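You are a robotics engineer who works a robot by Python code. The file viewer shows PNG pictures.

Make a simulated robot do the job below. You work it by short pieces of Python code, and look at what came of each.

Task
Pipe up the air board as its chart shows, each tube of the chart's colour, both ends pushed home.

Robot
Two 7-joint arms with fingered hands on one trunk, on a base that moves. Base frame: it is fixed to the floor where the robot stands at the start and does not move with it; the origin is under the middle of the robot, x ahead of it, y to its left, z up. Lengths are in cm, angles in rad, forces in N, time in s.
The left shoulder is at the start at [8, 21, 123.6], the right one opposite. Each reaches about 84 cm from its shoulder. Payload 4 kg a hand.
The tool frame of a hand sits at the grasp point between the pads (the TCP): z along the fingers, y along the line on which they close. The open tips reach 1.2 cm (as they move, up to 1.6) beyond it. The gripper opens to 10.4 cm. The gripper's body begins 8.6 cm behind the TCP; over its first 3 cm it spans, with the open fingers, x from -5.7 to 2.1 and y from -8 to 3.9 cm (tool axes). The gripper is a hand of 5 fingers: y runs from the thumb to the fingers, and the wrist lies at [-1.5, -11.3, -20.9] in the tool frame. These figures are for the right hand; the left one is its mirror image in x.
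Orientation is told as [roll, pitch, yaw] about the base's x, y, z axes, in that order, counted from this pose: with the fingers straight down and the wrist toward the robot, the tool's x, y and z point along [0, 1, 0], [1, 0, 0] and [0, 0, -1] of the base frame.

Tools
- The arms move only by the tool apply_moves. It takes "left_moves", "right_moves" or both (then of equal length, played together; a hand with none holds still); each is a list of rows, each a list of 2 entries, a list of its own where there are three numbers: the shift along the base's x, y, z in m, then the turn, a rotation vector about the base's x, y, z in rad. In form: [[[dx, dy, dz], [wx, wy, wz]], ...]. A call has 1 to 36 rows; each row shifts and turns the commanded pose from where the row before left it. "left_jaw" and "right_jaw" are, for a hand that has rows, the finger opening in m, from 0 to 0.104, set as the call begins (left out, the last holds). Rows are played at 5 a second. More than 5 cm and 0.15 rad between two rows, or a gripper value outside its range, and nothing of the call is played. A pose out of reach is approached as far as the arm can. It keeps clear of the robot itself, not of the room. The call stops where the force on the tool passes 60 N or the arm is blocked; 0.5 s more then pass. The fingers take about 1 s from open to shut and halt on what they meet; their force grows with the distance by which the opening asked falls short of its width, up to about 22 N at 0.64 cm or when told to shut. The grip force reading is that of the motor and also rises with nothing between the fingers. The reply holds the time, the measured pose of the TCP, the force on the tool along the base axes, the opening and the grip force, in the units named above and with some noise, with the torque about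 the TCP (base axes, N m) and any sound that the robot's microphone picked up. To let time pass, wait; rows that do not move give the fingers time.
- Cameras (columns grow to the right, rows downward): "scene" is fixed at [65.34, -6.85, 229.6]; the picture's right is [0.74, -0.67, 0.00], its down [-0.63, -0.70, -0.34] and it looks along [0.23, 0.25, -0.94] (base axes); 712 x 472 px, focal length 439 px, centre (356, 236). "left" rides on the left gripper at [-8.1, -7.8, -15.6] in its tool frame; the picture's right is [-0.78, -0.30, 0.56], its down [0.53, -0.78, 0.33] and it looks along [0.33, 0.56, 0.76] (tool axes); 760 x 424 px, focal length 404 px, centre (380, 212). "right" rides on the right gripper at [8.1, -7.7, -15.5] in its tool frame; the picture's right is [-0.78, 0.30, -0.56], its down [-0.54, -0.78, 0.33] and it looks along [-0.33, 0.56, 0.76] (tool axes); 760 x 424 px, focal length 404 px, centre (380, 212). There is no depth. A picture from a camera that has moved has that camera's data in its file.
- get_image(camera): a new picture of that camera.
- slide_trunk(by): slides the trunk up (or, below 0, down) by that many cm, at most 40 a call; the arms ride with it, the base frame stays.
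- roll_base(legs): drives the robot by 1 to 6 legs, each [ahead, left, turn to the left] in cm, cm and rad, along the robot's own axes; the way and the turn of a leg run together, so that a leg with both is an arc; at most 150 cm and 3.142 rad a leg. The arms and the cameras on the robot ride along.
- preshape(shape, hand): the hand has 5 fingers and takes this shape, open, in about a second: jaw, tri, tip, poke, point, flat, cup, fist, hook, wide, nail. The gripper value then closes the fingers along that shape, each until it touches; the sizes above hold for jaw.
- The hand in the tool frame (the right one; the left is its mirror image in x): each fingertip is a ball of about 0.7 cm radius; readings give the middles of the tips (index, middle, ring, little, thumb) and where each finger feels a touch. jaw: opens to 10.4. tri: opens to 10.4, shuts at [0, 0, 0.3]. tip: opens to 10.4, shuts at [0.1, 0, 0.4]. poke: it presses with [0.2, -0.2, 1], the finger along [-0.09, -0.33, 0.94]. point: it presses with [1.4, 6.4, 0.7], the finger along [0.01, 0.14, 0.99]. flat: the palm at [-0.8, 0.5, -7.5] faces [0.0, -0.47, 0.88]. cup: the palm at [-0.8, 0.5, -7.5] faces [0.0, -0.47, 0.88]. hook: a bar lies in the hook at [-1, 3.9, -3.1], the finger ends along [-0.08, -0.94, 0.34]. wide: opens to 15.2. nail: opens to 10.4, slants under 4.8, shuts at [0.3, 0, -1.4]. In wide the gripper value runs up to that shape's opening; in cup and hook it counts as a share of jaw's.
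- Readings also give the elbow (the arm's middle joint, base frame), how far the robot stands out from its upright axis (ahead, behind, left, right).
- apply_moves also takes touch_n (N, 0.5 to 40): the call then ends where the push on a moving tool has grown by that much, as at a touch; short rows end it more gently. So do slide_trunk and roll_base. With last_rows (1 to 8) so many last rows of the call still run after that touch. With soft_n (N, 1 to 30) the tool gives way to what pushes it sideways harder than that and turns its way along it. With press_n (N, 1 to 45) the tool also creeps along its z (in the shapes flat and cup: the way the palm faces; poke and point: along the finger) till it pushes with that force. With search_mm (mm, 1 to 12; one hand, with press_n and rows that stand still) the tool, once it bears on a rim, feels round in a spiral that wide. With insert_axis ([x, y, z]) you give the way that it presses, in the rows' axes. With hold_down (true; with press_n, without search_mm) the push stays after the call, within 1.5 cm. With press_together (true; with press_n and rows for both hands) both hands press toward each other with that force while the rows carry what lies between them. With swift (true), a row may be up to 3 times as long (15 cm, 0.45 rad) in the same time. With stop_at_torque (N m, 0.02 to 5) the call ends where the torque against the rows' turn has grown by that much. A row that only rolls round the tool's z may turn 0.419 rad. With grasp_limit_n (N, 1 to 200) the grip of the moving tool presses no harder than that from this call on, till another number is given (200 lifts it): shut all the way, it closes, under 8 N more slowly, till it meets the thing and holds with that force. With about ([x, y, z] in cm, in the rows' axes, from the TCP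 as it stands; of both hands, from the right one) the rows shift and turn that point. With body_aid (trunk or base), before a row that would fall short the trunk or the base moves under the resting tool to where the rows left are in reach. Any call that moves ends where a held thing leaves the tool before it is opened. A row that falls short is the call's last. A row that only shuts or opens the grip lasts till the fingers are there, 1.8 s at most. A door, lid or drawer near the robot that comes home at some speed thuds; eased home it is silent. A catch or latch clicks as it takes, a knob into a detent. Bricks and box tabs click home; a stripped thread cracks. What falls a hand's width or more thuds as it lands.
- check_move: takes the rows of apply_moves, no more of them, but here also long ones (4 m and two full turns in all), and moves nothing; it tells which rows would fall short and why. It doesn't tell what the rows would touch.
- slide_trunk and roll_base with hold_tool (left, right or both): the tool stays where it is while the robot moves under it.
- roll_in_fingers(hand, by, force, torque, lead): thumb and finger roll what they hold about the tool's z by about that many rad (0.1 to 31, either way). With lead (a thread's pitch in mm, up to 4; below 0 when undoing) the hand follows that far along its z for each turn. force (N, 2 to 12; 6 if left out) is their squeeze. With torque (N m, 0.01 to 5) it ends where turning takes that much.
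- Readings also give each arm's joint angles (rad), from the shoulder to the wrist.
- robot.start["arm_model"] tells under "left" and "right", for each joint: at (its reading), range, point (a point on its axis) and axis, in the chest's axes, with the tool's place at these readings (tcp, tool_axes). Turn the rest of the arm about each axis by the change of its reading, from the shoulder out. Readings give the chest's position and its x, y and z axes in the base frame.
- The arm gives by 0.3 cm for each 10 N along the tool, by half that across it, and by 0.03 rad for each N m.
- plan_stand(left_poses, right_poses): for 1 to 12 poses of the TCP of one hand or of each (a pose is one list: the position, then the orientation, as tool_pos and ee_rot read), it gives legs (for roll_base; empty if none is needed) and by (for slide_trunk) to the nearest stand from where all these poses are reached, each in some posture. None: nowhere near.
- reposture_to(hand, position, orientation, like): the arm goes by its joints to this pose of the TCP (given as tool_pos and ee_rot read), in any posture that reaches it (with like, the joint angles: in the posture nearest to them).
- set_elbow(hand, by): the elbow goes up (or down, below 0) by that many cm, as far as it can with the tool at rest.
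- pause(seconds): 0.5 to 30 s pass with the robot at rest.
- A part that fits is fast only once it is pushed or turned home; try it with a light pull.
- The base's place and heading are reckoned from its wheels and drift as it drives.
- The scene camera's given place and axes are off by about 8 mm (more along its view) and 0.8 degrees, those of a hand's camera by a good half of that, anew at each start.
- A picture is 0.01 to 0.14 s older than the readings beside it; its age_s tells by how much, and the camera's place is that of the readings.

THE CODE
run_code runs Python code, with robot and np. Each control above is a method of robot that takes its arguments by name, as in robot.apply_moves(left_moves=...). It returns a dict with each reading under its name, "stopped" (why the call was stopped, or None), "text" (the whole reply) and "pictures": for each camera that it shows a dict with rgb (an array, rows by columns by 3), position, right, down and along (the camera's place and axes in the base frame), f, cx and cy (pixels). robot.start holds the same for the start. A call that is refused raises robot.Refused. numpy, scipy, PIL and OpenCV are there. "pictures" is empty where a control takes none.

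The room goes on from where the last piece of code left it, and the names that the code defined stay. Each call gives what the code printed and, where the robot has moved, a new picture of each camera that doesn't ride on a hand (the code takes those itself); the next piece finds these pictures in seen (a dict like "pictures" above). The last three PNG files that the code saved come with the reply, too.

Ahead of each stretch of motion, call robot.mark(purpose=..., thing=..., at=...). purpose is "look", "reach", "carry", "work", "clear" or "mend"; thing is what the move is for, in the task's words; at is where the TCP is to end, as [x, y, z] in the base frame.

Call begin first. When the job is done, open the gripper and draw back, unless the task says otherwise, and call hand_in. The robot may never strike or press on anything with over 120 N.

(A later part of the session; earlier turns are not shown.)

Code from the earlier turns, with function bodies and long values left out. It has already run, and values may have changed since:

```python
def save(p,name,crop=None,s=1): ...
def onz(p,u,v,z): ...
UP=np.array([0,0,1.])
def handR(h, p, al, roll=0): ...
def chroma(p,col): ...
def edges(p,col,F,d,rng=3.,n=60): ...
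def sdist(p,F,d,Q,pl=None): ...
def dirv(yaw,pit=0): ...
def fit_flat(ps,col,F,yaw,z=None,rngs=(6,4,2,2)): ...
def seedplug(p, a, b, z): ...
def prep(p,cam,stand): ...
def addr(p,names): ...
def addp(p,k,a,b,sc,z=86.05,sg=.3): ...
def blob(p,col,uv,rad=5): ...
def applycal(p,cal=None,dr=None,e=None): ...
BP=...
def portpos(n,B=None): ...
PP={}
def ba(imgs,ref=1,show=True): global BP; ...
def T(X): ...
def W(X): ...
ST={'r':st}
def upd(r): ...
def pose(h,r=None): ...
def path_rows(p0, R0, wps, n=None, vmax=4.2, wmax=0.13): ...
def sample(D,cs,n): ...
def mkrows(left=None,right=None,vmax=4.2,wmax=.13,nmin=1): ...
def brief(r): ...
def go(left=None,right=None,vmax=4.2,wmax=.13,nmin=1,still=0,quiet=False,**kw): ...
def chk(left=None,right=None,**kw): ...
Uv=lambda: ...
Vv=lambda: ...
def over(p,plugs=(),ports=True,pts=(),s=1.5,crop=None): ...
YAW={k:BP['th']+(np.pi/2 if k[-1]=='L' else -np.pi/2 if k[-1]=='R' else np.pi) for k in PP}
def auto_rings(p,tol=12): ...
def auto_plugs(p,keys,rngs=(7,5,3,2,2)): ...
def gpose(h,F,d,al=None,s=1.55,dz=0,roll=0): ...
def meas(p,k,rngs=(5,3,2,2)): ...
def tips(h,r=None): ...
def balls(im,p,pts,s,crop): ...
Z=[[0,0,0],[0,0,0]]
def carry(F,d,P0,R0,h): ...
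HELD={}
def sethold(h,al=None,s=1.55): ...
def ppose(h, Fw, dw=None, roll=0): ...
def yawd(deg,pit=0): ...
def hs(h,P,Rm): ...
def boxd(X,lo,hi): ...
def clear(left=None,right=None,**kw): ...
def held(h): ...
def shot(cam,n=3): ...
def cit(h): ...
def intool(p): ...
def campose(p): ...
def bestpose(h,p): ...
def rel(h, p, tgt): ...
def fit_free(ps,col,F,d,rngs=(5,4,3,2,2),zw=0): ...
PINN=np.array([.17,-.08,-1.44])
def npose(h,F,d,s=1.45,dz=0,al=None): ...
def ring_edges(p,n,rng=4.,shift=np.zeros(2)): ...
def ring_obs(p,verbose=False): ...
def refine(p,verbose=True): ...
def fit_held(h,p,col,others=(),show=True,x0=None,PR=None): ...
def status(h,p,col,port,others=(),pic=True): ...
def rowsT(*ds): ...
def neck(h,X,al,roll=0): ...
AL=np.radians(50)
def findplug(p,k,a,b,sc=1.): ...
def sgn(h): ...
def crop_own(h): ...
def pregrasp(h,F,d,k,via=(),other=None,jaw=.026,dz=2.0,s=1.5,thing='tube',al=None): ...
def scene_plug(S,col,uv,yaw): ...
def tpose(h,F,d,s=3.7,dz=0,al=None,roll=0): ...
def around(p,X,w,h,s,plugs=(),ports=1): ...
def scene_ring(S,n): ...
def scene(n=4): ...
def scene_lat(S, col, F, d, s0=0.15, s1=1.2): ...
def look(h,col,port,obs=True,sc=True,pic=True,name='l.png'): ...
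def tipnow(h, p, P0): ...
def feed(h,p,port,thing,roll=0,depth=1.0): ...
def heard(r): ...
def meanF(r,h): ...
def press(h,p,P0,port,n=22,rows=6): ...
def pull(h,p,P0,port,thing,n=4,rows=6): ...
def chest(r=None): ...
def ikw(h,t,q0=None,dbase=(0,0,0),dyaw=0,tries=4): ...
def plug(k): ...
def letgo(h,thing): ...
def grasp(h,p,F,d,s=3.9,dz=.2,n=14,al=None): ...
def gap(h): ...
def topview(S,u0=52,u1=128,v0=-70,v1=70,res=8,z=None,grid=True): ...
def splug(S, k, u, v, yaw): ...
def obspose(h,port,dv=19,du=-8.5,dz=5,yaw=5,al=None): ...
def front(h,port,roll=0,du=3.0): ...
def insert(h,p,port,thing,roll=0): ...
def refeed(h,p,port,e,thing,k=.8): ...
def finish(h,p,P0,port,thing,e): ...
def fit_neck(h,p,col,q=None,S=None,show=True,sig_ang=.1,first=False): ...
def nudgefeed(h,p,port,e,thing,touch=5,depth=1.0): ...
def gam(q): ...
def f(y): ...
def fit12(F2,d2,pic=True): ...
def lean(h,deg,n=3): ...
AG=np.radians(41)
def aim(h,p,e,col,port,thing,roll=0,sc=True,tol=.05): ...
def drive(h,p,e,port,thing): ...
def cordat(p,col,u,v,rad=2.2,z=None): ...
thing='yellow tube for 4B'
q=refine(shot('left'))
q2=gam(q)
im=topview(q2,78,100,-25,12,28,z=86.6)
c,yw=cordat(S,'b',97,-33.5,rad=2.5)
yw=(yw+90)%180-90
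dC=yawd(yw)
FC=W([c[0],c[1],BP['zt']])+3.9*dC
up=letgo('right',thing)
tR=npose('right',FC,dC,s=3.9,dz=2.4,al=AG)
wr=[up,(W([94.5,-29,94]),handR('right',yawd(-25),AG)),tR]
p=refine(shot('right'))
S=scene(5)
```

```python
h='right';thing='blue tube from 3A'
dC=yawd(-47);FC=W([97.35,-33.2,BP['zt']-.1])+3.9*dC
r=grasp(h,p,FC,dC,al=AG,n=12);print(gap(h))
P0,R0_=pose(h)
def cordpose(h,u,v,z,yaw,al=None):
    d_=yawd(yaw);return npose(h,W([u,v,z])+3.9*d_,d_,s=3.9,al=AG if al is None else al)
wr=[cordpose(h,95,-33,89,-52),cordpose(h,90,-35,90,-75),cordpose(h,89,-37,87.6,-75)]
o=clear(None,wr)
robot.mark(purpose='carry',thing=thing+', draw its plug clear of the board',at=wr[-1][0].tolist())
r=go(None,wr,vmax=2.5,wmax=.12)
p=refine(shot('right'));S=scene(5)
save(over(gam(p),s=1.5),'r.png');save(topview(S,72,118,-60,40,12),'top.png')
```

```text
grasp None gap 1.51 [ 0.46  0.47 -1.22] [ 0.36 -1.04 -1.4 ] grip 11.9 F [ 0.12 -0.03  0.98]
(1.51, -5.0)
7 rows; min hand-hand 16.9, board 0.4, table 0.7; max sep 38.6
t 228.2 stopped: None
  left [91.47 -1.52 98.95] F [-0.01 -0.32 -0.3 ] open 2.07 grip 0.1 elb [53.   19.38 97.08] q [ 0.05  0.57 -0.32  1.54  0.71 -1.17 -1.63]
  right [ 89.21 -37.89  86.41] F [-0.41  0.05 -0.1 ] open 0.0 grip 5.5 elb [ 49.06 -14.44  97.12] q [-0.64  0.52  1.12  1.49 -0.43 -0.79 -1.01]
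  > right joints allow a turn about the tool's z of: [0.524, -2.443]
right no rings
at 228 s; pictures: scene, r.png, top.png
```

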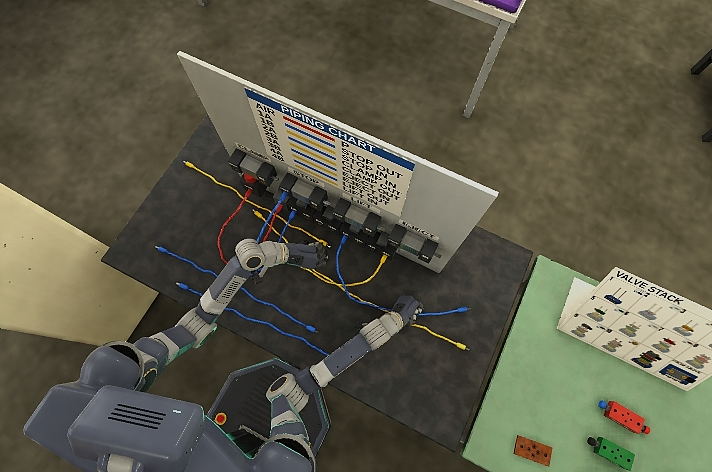

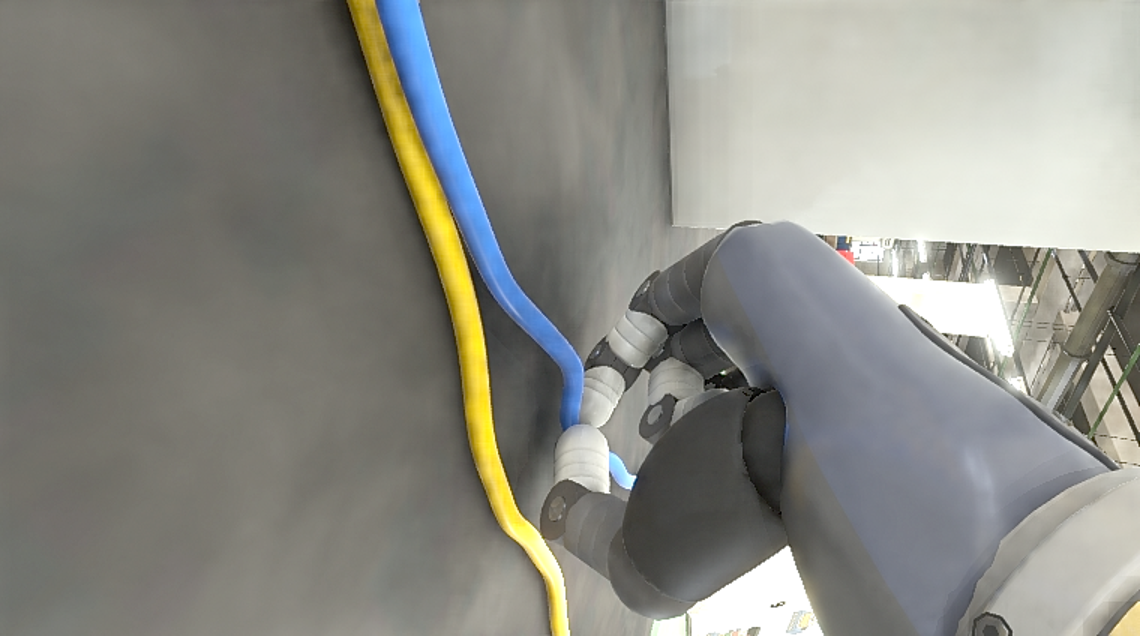

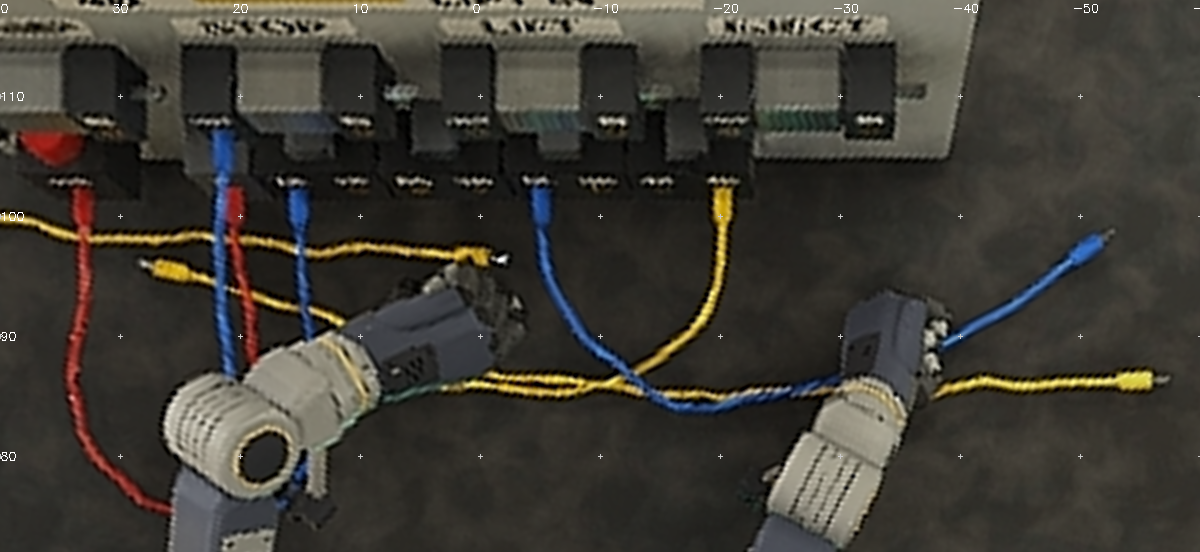

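```python
F,d=splug(S,'bx',97.3,-50.3,-54)
P0,R0_=pose(h);robot.mark(purpose='clear',thing=thing,at=(P0+UP*2.5).tolist())
upd(robot.apply_moves(right_moves=rowsT([0,0,-.3],[0,0,0]),right_jaw=.02))
P0,R0_=pose(h)
p,F,d=pregrasp(h,F,d,'bx',via=[(P0+UP*2.6+W([.5,-1.5,0]),R0_)],jaw=.02,dz=2.2,s=3.9,thing=thing,al=AG)
save(over(gam(p),[(F,d)],s=1.5),'r.png')
```

```text
bx [ 97.26 -50.49  86.81]
6 rows; min hand-hand 19.8, board 4.7, table 1.4; max sep 49.1
t 230.9 stopped: None
  left [91.45 -1.55 98.95] F [ 0.15  0.69 -0.8 ] open 2.07 grip 0.1 elb [53.   19.38 97.08] q [ 0.05  0.57 -0.32  1.54  0.71 -1.17 -1.63]
  right [ 96.53 -49.34  88.03] F [-0.91  0.13 -0.2 ] open 2.01 grip 0.1 elb [ 59.48 -23.54 101.83] q [ 0.06  0.8   0.9   1.06  0.1  -0.96 -1.89]
  > right joints allow a turn about the tool's z of: [2.618, -1.396]
right no rings
bx [ 97.16 -50.29  86.81] yaw -53.8 32 0.19
at 231 s; pictures: scene, r.png
```

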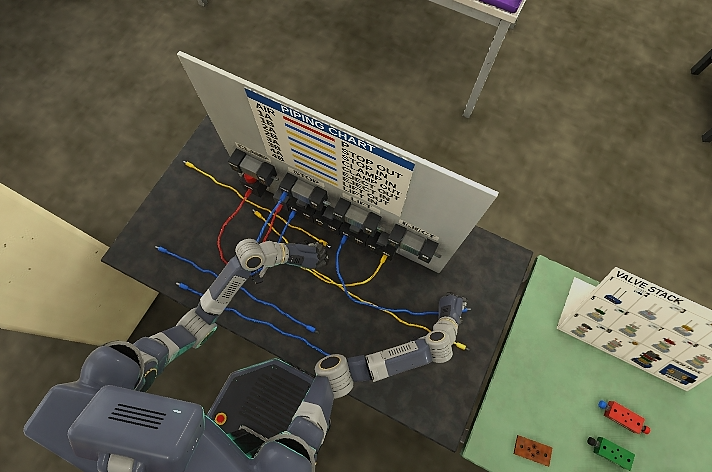

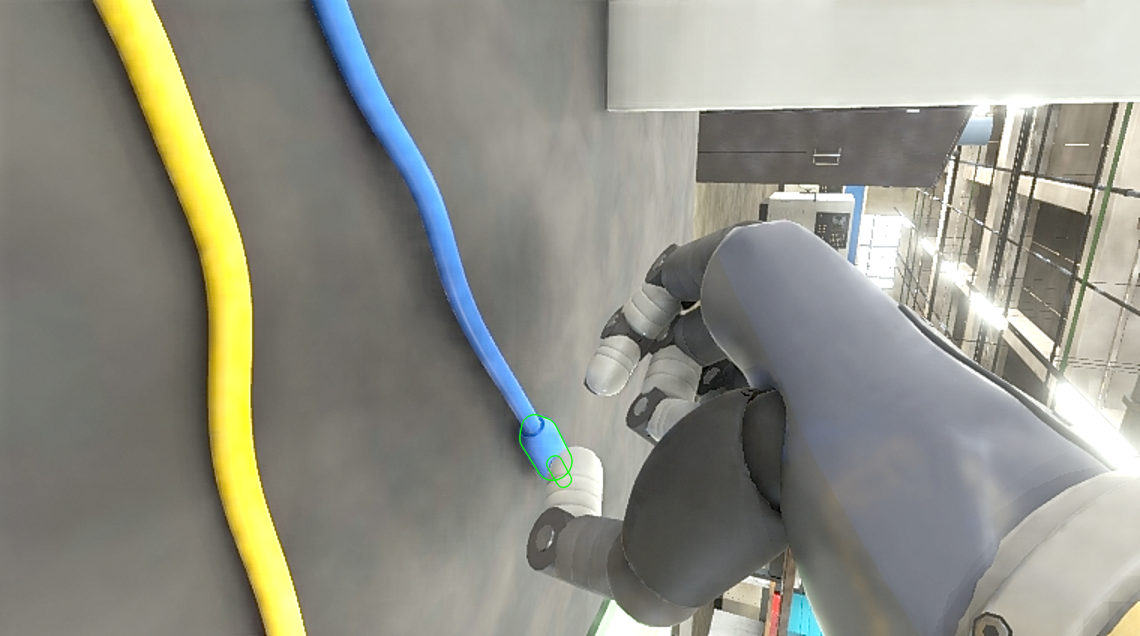

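```python
port='EJECT_OUT';thing='blue tube 3A to EJECT OUT'
r=grasp(h,p,F,d,al=AG,n=20);print(gap(h))
assert 1.4<gap(h)[0]<1.8
P0,R0_=pose(h)
wr=[(P0+UP*3,R0_),ppose(h,W([94,-43,98]),yawd(-42,14)),ppose(h,W([93,-30,106.5]),yawd(-16,10)),front(h,port,0,2.7)]
ob=obspose('left',port);wl=[(ob[0]-Uv()*2-UP*6,ob[1]),ob]
o=clear(wl,wr)
robot.mark(purpose='carry',thing=thing,at=wr[-1][0].tolist())
r=go(wl,wr,vmax=3.5,wmax=.12);print(gap(h))
p,e=look(h,'b',port)
```

```text
grasp None gap 1.76 [ 0.4   0.6  -1.31] [ 0.33 -1.16 -1.43] grip 9.8 F [-0.02  0.07  0.21]
(1.76, -5.05)
12 rows; min hand-hand 9.2, board 4.3, table 1.7; max sep 48.8
t 238.0 stopped: None
  left [ 91.57  -2.79 112.78] F [ 0.69 -0.15 -0.1 ] open 2.07 grip 0.1 elb [ 61.18  18.54 103.64] q [-0.01  0.91 -0.29  1.58  0.7  -1.44 -1.36]
  right [ 94.65 -21.76 106.78] F [-0.42 -0.27 -0.1 ] open 0.01 grip 19.5 elb [ 62.31 -19.04 105.17] q [-0.15  0.97  0.59  1.39  0.36 -1.82 -1.97]
  > left joints allow a turn about the tool's z of: [2.793, -4.712]
  > right joints allow a turn about the tool's z of: [2.443, -2.269]
(1.57, -5.85)
right pitch 2.2 yaw -0.2 up -0.11 lat -0.01 s 4.12 [40] own 30 scene 0.12 (106)
 tip-port [-0.99 -0.17  0.19] dir yaw -0.0 pitch 2.5 rings 7 8
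at 238 s; pictures: scene, l.png
```

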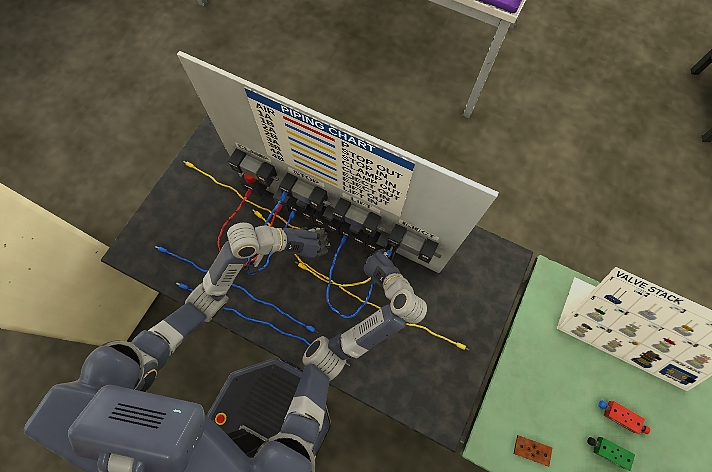

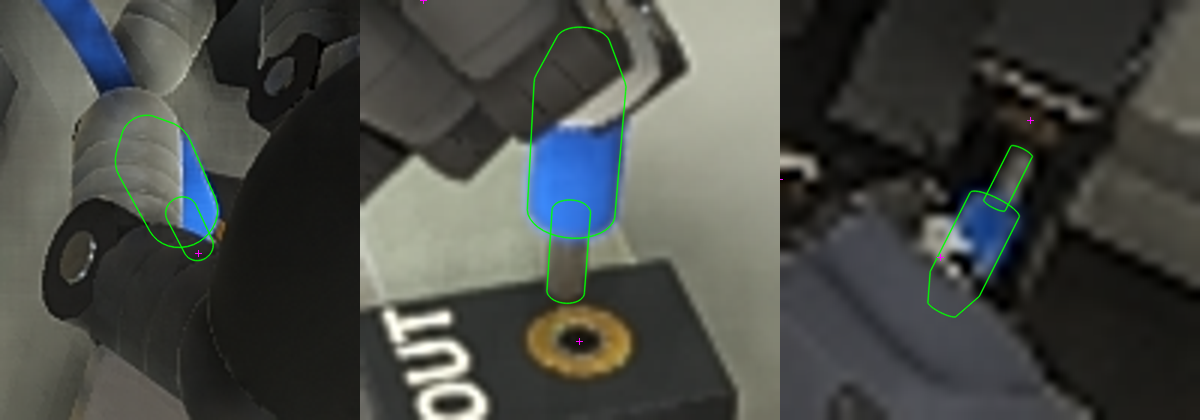

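```python
def aim(h,p,e,col,port,thing,roll=0,sc=True,tol=.09,k=.7):
    robot.mark(purpose='work',thing=thing,at=ppose(h,portpos(port),roll=np.radians(roll))[0].tolist())
    if e[0]<-.6:
        t=rel(h,p,ppose(h,portpos(port)-Uv()*1.8,roll=np.radians(roll)));go(**{h:[t]},vmax=.8,wmax=.05,nmin=2,quiet=True)
        p,e=look(h,col,port,sc=sc)
    for i in range(3):
        if np.hypot(e[1],e[2])<tol: break
        upd(robot.apply_moves(**{h+'_moves':rowsT([np.clip(-.25-e[0],-.3,.15),-k*e[1],-k*e[2]])}))
        p,e=look(h,col,port,sc=sc)
    return p,e
def seat(h,p,e,col,port,thing,roll=0,sc=True):
    p,e=aim(h,p,e,col,port,thing,roll,sc=sc)
    if np.hypot(e[1],e[2])>.13: print('not lined up');return p,e,False
    e2=e.copy();e2[1:]*=.6
    return p,e,drive(h,p,e2,port,thing)
p,e,ok=seat(h,p,e,'b',port,thing)
```

```text
right pitch 2.2 yaw -0.1 up -0.14 lat 0.01 s 4.14 [40] own 30 scene 0.43 (101)
 tip-port [-0.46  0.01 -0.11] dir yaw 0.1 pitch 0.0 rings 7 8
right pitch 2.4 yaw -0.3 up -0.13 lat 0.01 s 4.13 [40] own 30 scene 0.33 (94)
 tip-port [-0.25  0.02 -0.06] dir yaw -0.1 pitch 0.2 rings 7 8
feed None tip-port [0.67 0.03 0.17] F [-3.86 -0.05 -0.4 ]
press None [] tip-port [ 1.79 -0.02  0.18] F [-17.19   0.54  -2.6 ] open 0.01
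press None ['heard: snap'] tip-port [ 2.24 -0.   -0.03] F [-22.19   0.59  -3.4 ] open 0.06
pull None [] tip-port [ 1.39 -0.09  0.19] F [6.33 0.09 0.1 ] mean [-2.57  0.67 -1.01]
OK EJECT_OUT
at 246 s; pictures: scene, l.png, h.png
```

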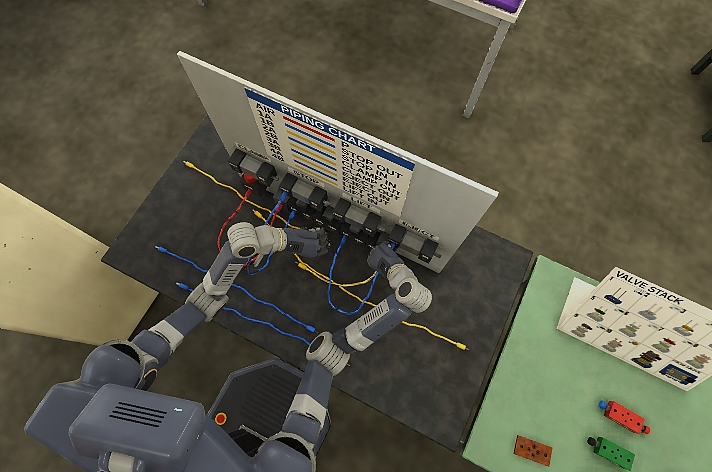

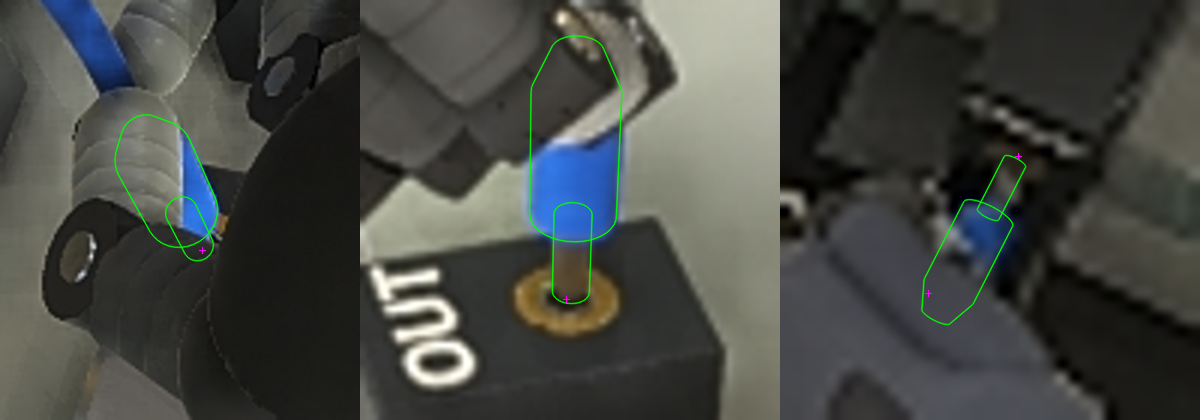

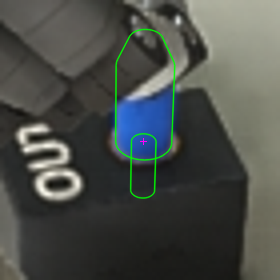

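```python
S=scene(6);save(topview(S,58,112,-62,40,11),'top.png')
FR,dR=splug(S,'y2R',86.3,-54.6,-90);FL,dL=splug(S,'y2L',86.3,3.0,88)
tR=npose('right',FR,dR,s=3.9,dz=2.2,al=AG);tL=npose('left',FL,dL,s=-.6,dz=3,al=AG)
P0,R0_=pose('right');up=(P0+UP*3.5-Uv()*2,R0_)
wr=[up,(W([88,-36,108]),handR('right',yawd(-30),AG)),(tR[0]+UP*6+Vv()*1,handR('right',yawd(-80),AG)),tR]
wl=[(W([87,3,107]),handR('left',yawd(40),AG)),(tL[0]+UP*6,handR('left',yawd(82),AG)),tL]
o=clear(wl,wr);chk(wl,wr)
```

```text
y2R [ 86.31 -54.64  86.81]
y2L [86.38  3.1  86.81]
15 rows; min hand-hand 9.6, board 3.2, table 2.1; max sep 59.0
15 rows: every row is in reach
left fingertips at the last pose, as now bent (base frame): [[81.0, 35.3, 89.8], [79.3, 33.3, 93.0], [78.8, 33.9, 94.7], [78.6, 34.2, 96.0], [77.6, 34.1, 89.9]]
right fingertips at the last pose, as now bent (base frame): [[99.2, -18.4, 88.6], [97.8, -16.6, 92.9], [97.9, -17.5, 94.6], [98.1, -18.0, 95.7], [97.8, -18.8, 88.8]]
at 246 s; pictures: scene, top.png
```

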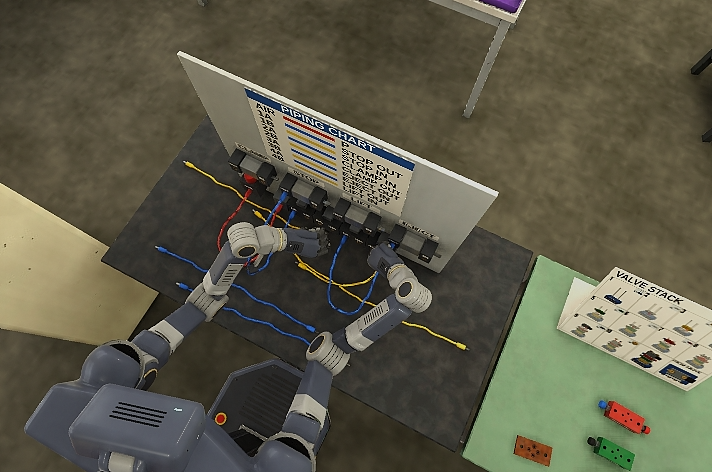

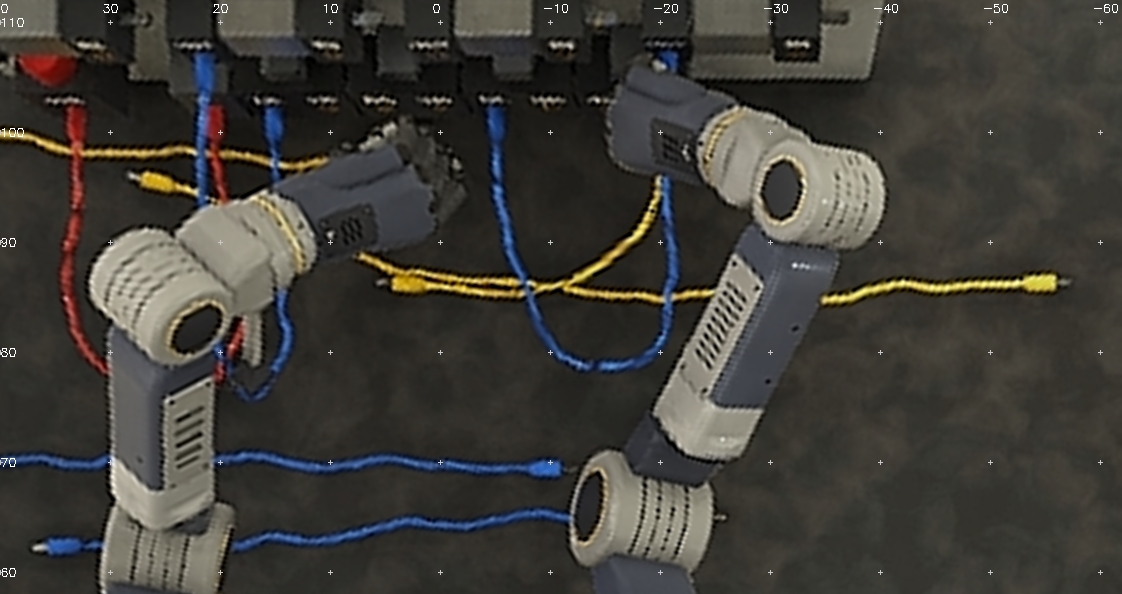

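```python
up=letgo('right',thing);wr[0]=up
thing='yellow tube 3B to EJECT IN'
robot.mark(purpose='reach',thing=thing,at=npose('right',FR,dR,s=3.9,al=AG)[0].tolist())
r=go(wl,wr,vmax=3.5,wmax=.12)
p=refine(shot('right'));FR,dR=meas(p,'y2R',rngs=(8,6,4,2,2))
q=refine(shot('left'));FL,dL=meas(q,'y2L',rngs=(8,6,4,2,2))
save(over(gam(p),[(FR,dR)],s=1.2),'r.png');save(over(gam(q),[(FL,dL)],s=1.5),'l.png')
save(topview(gam(q),78,98,-10,16,36,z=86.6),'top.png')
```

```text
t 251.3 stopped: None
  left [86.61  5.95 88.75] F [-0.28  0.1  -0.4 ] open 2.07 grip 0.0 elb [53.64 13.71 97.92] q [-0.34  0.59 -0.42  1.23 -0.67 -1.57  0.35]
  right [ 86.21 -52.97  87.83] F [-0.12  1.11  0.9 ] open 1.98 grip 0.1 elb [ 53.96 -19.72  98.05] q [-0.17  0.59  0.93  1.39 -0.43 -0.83 -1.01]
  > left joints allow a turn about the tool's z of: [2.094, -1.222]
  > right joints allow a turn about the tool's z of: [0.524, -1.92]
right no rings
y2R [ 86.32 -54.28  86.81] yaw -88.4 29 0.12
left ['2A', 'STOP_OUT'] e [ 0.01 -0.16 -0.08] res 0.15
y2L [86.37  3.01 86.81] yaw 97.4 33 0.45
at 251 s; pictures: scene, r.png, l.png, top.png
```

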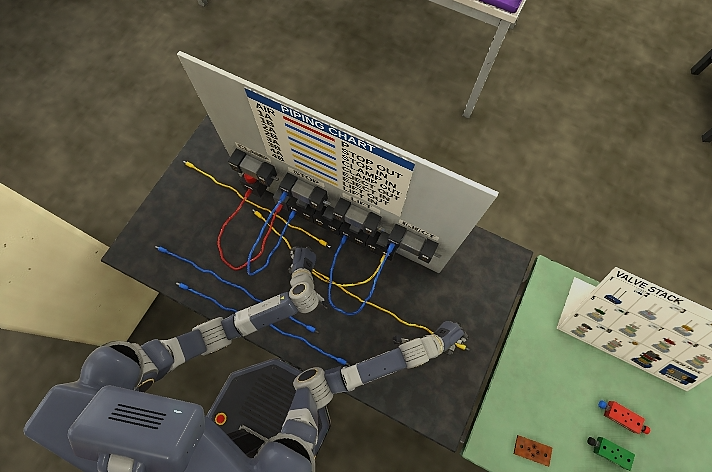

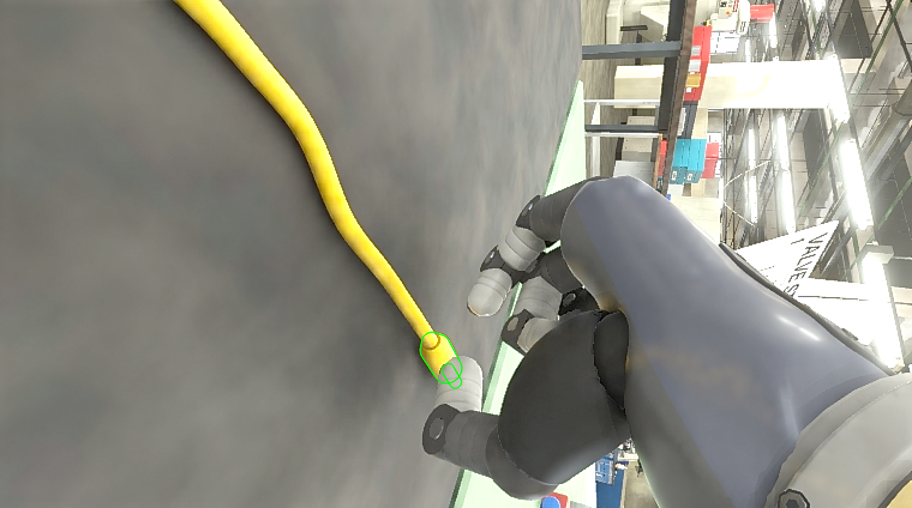

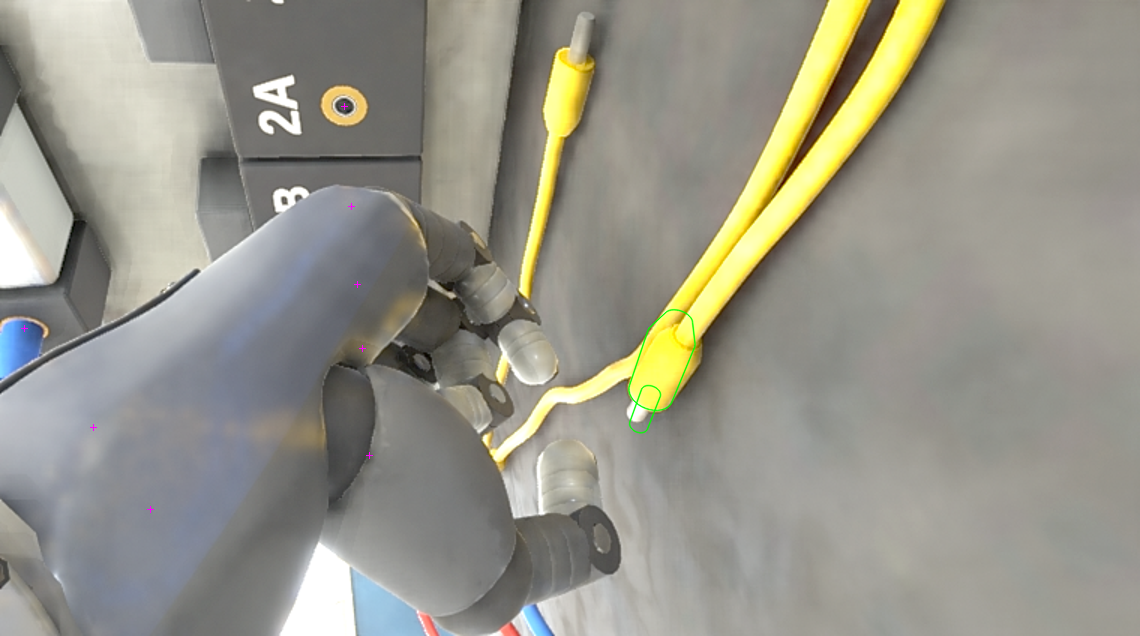

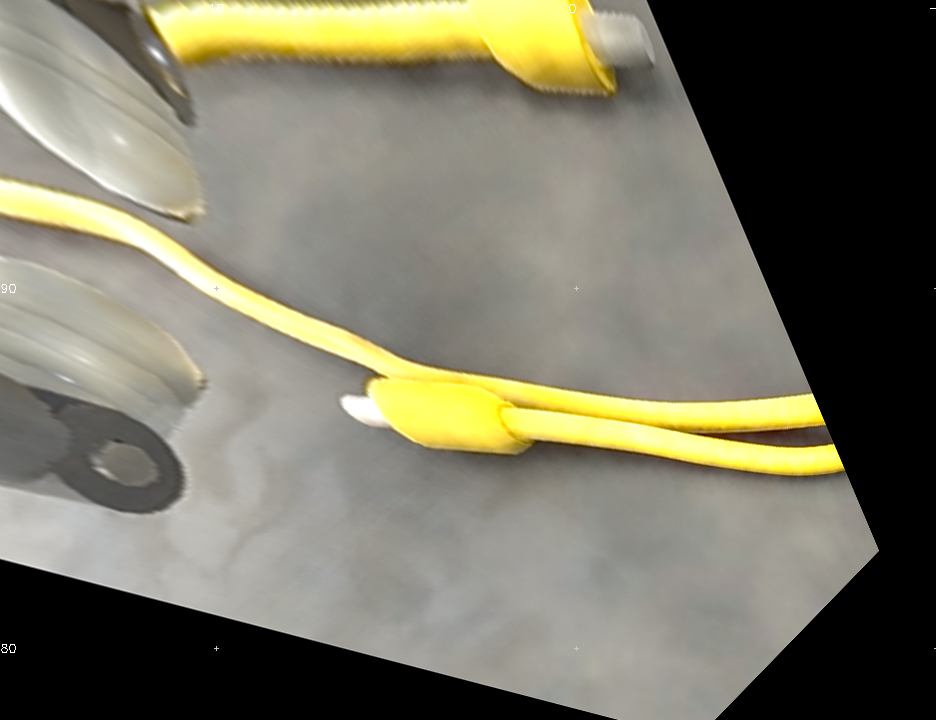

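```python
for nm,uv,z in (('rear',(686,336),86.81),('tip',(635,413),86.81),('neck',(700,316),86.7),('y1a',(620,368),86.5),('y1b',(590,390),86.5),('y1c',(700,280),86.5)):
    print(nm,T(onz(q,uv[0]/1.5,uv[1]/1.5,z)))
ft=np.array(ST['r']['left_fingertips']);print(ft,PINN)
Pc,Rc=campose(q);print([T(Pc+Rc@x) for x in ft[[0,4]]])
best=None
for yw in (82,85,88):
  for v_ in (4.1,4.3,4.5):
    F_=W([86.4,v_,BP['zt']]);pass
FL=W([86.42,4.25,BP['zt']]);dL=yawd(85)
save(around(gam(q),FL,140,140,6,[(FL,dL)]),'l.png')
```

```text
rear [86.07  1.39 86.81]
tip [86.42  5.6  86.81]
neck [86.08  0.64 86.7 ]
y1a [88.33  5.85 86.5 ]
y1b [89.41  8.7  86.5 ]
y1c [86.86  0.17 86.5 ]
[[-0.1   1.8  -1.43]
 [ 0.81 -0.41 -4.67]
 [ 2.49 -0.71 -5.52]
 [ 3.59 -0.81 -6.17]
 [-0.18 -1.84 -1.44]] [ 0.17 -0.08 -1.44]
[array([88.37,  4.81, 89.79]), array([84.73,  4.89, 89.74])]
at 251 s; pictures: l.png
```

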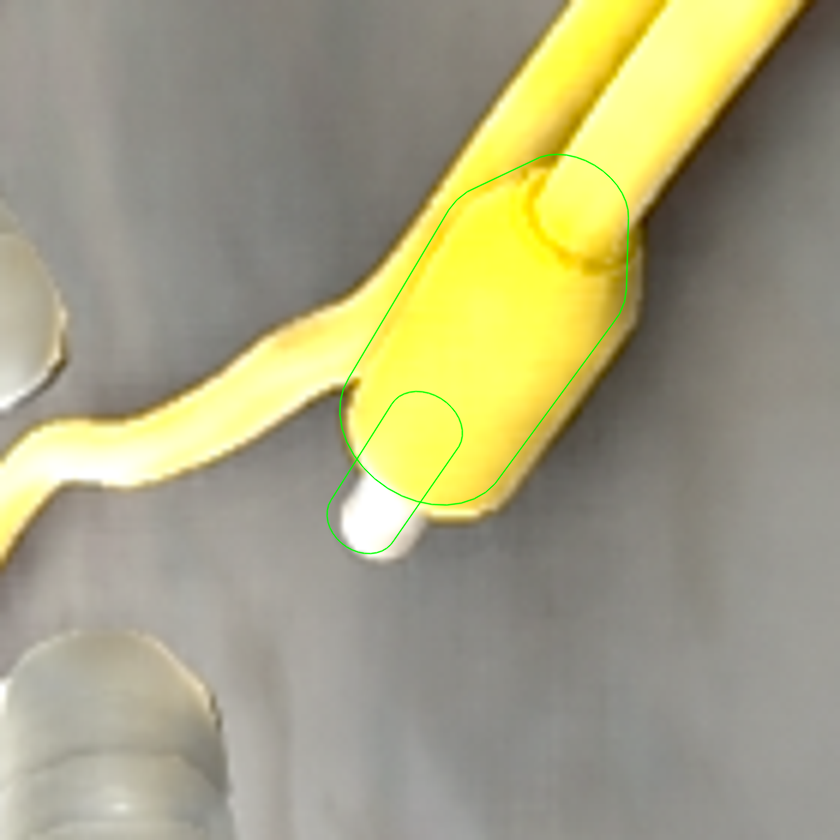

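```python
FL=W([86.32,4.27,BP['zt']]);dL=yawd(85);zz=BP['zt']+.15
cp=lambda u,v,z: rel('left',q,cordpose('left',u,v,z,85))
wl=[cp(85.4,6.65,zz+.9),cp(85.4,6.65,zz),cp(86.1,5.0,zz),cp(86.15,2.6,zz),rel('left',q,npose('left',FL,dL,s=3.9,dz=.2,al=AG))]
wr=[rel('right',p,npose('right',FR,dR,s=3.9,dz=.2,al=AG))]
robot.mark(purpose='reach',thing=thing,at=wl[-1][0].tolist())
r=go(wl,wr,vmax=.9,touch_n=6)
q=refine(shot('left'));save(over(gam(q),s=2.2,crop=(250,100,600,400)),'l.png')
```

```text
t 255.9 stopped: None
  left [85.84  1.41 86.09] F [-0.41  0.9   0.8 ] open 2.0 grip 0.0 elb [53.65 12.1  98.15] q [-0.44  0.62 -0.44  1.09 -0.67 -1.54  0.46]
  right [ 86.36 -52.76  86.12] F [-0.13 -0.06  0.9 ] open 1.98 grip 0.1 elb [ 52.91 -20.06  97.4 ] q [-0.17  0.55  0.93  1.36 -0.39 -0.77 -1.02]
  > left joints allow a turn about the tool's z of: [1.92, -1.047]
  > right joints allow a turn about the tool's z of: [0.524, -1.92]
left ['2A', '2B'] e [ 0.03 -0.06 -0.12] res 0.29
at 256 s; pictures: scene, l.png
```

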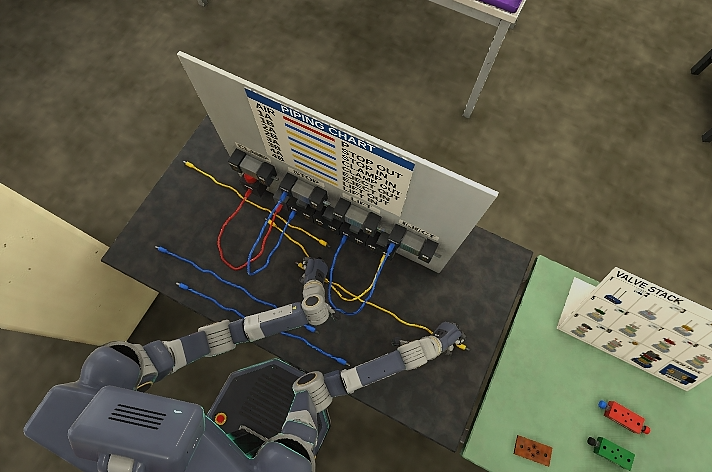

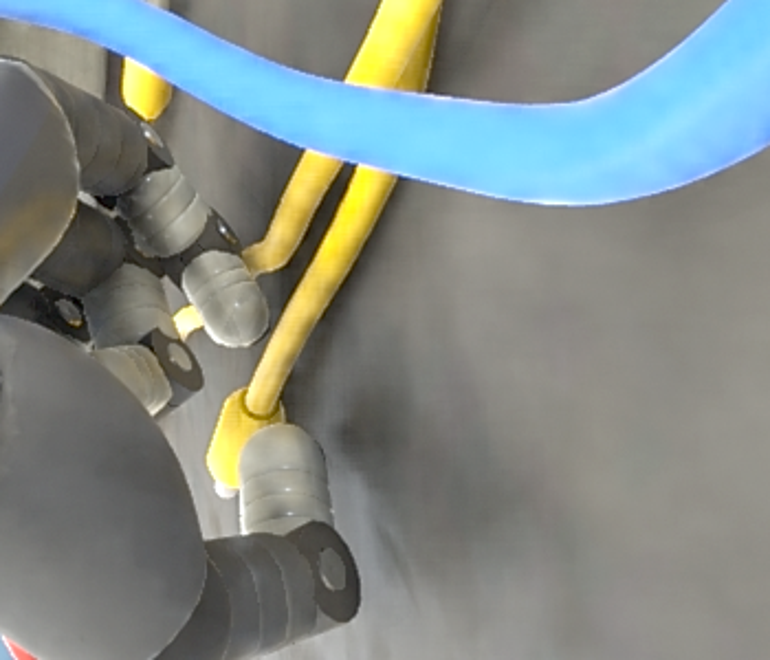

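```python
PP['y2L']=FL-1.2*dL;YAW['y2L']=np.arctan2(dL[1],dL[0])
F2,d2=meas(q,'y2L',rngs=(6,4,3,2,2))
Pc,Rc=campose(q);print('pinch',T(Pc+Rc@(PINN*[-1,1,1])),'s',(F2-(Pc+Rc@(PINN*[-1,1,1])))@d2)
save(over(gam(q),[(F2,d2)],s=1.5),'l.png')
S=scene(6);save(topview(S,58,112,-62,40,11),'top.png')
```

```text
y2L [86.26  2.99 86.81] yaw 84.8 30 0.15
pinch [85.84  0.33 87.11] s 3.8876551963605097
at 256 s; pictures: l.png, top.png
```

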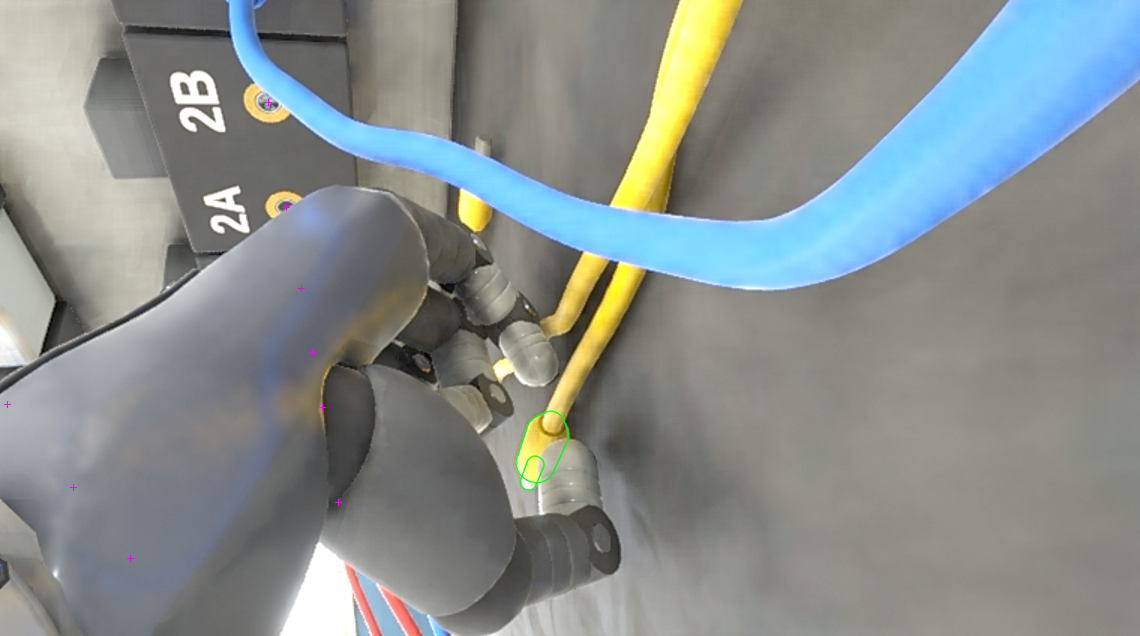

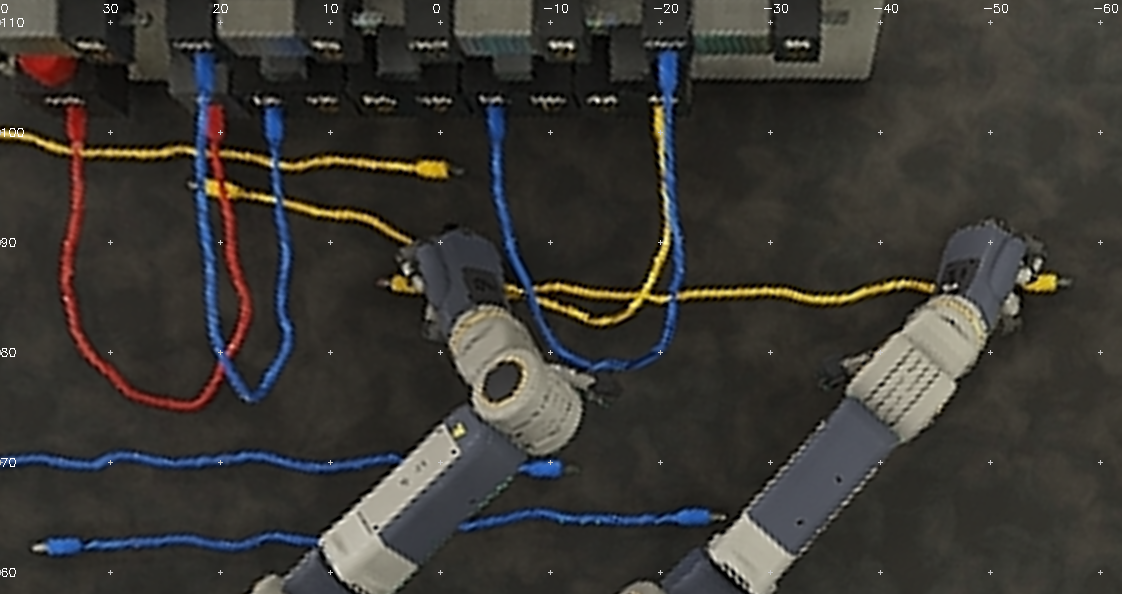

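```python
def setheld(h,al=AG,s=3.9):
    c0=np.array([.33*sgn(h),-.28,-1.33]);dt=handR(h,Uv(),al).T@Uv();HELD[h]=dict(al=al,s=s,c0=c0,F=c0+s*dt,d=dt)
def shut2(n=20):
    r=upd(robot.apply_moves(left_moves=[Z,Z],right_moves=[Z,Z],left_jaw=0,right_jaw=0,grasp_limit_n=n));print(r['stopped'],gap('left'),gap('right'));setheld('left');setheld('right');return r
def holdobs(h,port,dv=19,du=-5.5,dz=5,yaw=5):
    X=T(portpos(port));s=-1 if h=='right' else 1
    return obspose(h,port,dv=dv,dz=dz,yaw=yaw,al=AG+5)
r=shut2()
assert all(1.35<gap(x)[0]<1.9 for x in ('left','right'))
port='3B'
wl=[cordpose('left',82,.3,87.6,84),cordpose('left',76.5,0,88,80),cordpose('left',78,-1,97,62),cordpose('left',86,-7,99,25),front('left',port,0,2.7)]
wr=[cordpose('right',81.5,-51.3,87.6,-86),cordpose('right',75.5,-50.3,88,-80),cordpose('right',77,-47,97,-62),cordpose('right',85,-38,101,-25),holdobs('right',port)]
o=clear(wl,wr,vmax=3);chk(wl,wr,vmax=3)
```

```text
None (1.48, -4.93) (1.74, -5.09)
24 rows; min hand-hand 9.5, board -5.2, table 0.5; max sep 54.1
24 rows: right hand would fall short: row 21, 22, 23, 24 (row 21: joint 4 at its end (1 is at the shoulder); short by 0.5 cm and 0.07 rad; no clear posture reaches the last pose from here; it does with the base 20.0 cm ahead and 0.0 to the left; with body_aid the robot looks for a place from which the rows are in reach)
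left fingertips at the last pose, as now bent (base frame): [[91.7, 21.7, 93.9], [89.8, 21.8, 97.7], [90.4, 22.5, 99.4], [90.8, 22.6, 100.6], [91.1, 23.1, 94.1]]
right fingertips at the last pose, as now bent (base frame): [[96.4, 4.4, 100.1], [99.6, 5.1, 103.0], [101.4, 5.6, 102.7], [102.6, 6.0, 102.6], [97.2, 3.0, 100.1]]
at 258 s; pictures: scene
```

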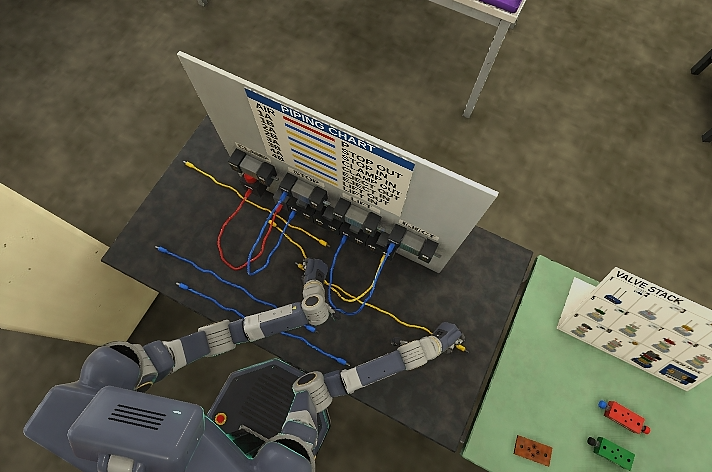

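```python
def holdobs(h,port,dv=19,dz=5,yaw=5): return obspose(h,port,dv=dv,dz=dz,yaw=yaw,al=AL)
wr[-1]=holdobs('right',port)
o=clear(wl,wr,vmax=3);rows=mkrows(wl,wr,vmax=3);tx=robot.check_move(**rows)['text'];print(tx[:200])
assert 'every row' in tx and o[:,1].min()>0
robot.mark(purpose='carry',thing=thing,at=wl[-1][0].tolist())
r=go(wl,wr,vmax=3,wmax=.12);print(gap('left'),gap('right'))
p,e=look('left','y',port)
S=scene(4);save(topview(S,58,112,-62,40,11),'top.png')
```

```text
18 rows; min hand-hand 9.2, board 4.2, table 0.5; max sep 54.1
every row is in reach
left fingertips at the last pose, as now bent (base frame): [[91.7, 21.6, 93.9], [89.8, 21.8, 97.8], [90.3, 22.4, 99.5], [90.7, 22.6, 100.7], [91.1, 23.0, 94.1]]
right fingertips
t 262.4 stopped: None
  left [ 94.8  -11.28  93.09] F [ 0.73 -0.06  0.  ] open 0.01 grip 20.4 elb [ 58.16  15.88 100.63] q [-0.14  0.77 -0.47  1.13  0.6  -0.94 -1.3 ]
  right [ 91.52 -29.84  98.91] F [0.29 0.21 0.2 ] open 0.0 grip 8.8 elb [ 57.76 -23.67 100.37] q [ 0.05  0.73  0.64  1.39  0.63 -1.8  -2.34]
  > left joints allow a turn about the tool's z of: [1.571, -3.142]
  > right joints allow a turn about the tool's z of: [3.316, -3.665]
(1.56, -5.91) (1.62, -5.85)
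left pitch 0.2 yaw 2.0 up -0.14 lat 0.03 s 3.92 [41] own 28 scene -1.13 (63)
 tip-port [-1.17 -0.17 -0.32] dir yaw -2.1 pitch 0.2 rings 2 5
at 268 s; pictures: scene, l.png, top.png
```

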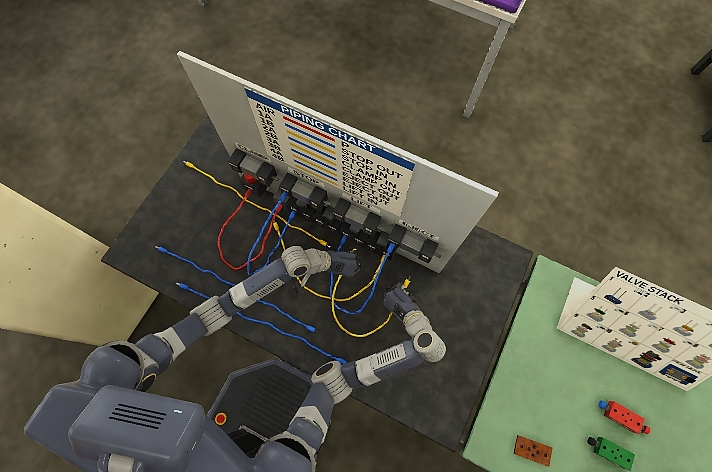

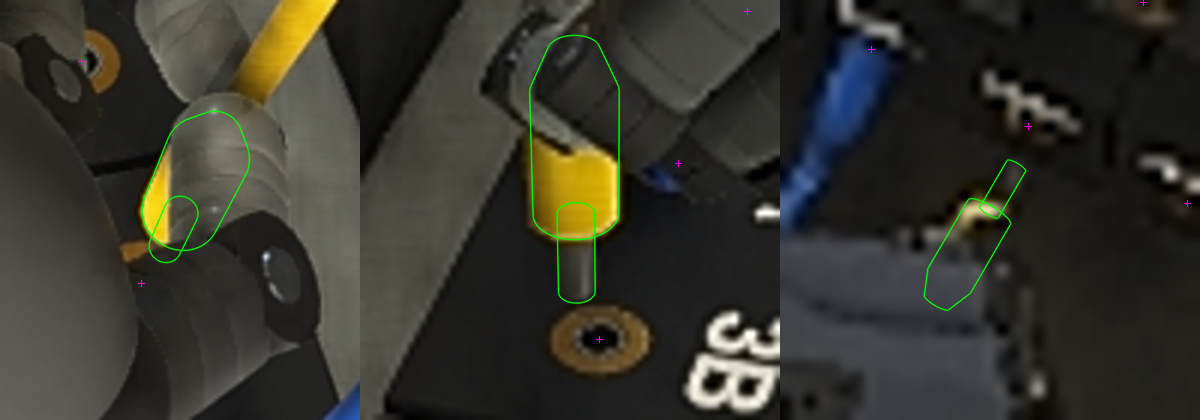

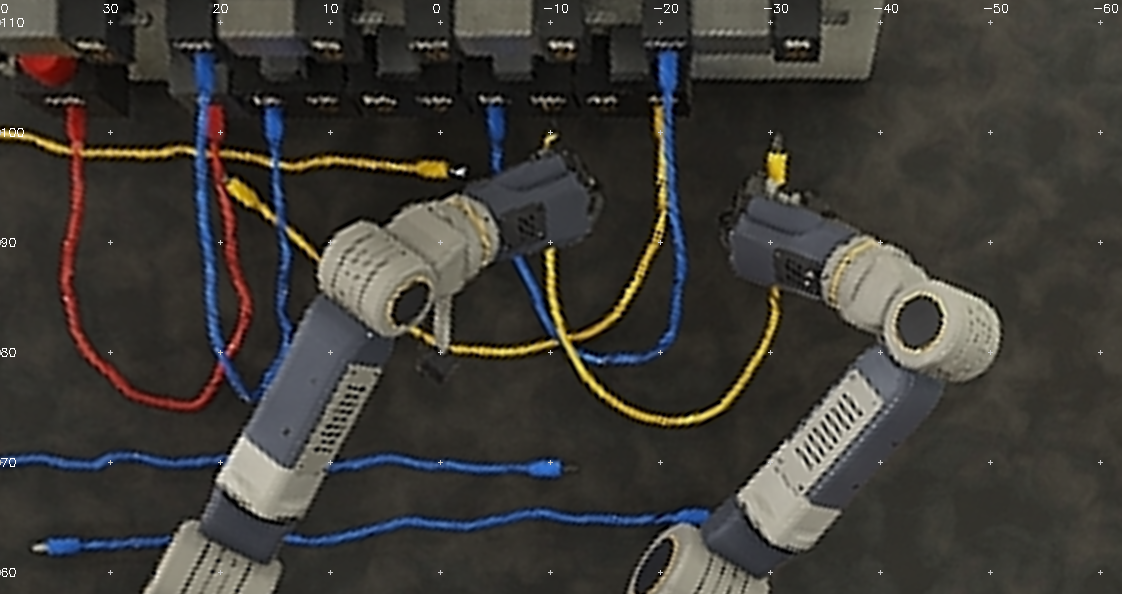

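```python
h='left'
p,e=look(h,'y',port,sc=False)
p,e,ok=seat(h,p,e,'y',port,thing,sc=False)
```

```text
left pitch -1.4 yaw 0.7 up -0.10 lat 0.03 s 3.95 [41] own 25 scene None
 tip-port [-1.14 -0.05 -0.43] dir yaw -0.8 pitch -1.4 rings 2 5
left pitch -1.5 yaw 0.8 up -0.12 lat 0.04 s 3.94 [39] own 23 scene None
 tip-port [-0.36 -0.01  0.02] dir yaw 0.2 pitch -0.3 rings 2 5
feed None tip-port [ 0.44 -0.18  0.03] F [-4.51 -0.35 -0.8 ]
press None ['heard: snap'] tip-port [ 1.76 -0.25 -0.07] F [-20.37   1.19  -0.2 ] open 0.04
pull None [] tip-port [1.13 0.21 0.17] F [ 5.8  -0.77  0.  ] mean [-1.23 -0.18  0.26]
OK 3B
at 277 s; pictures: scene, l.png, h.png
```

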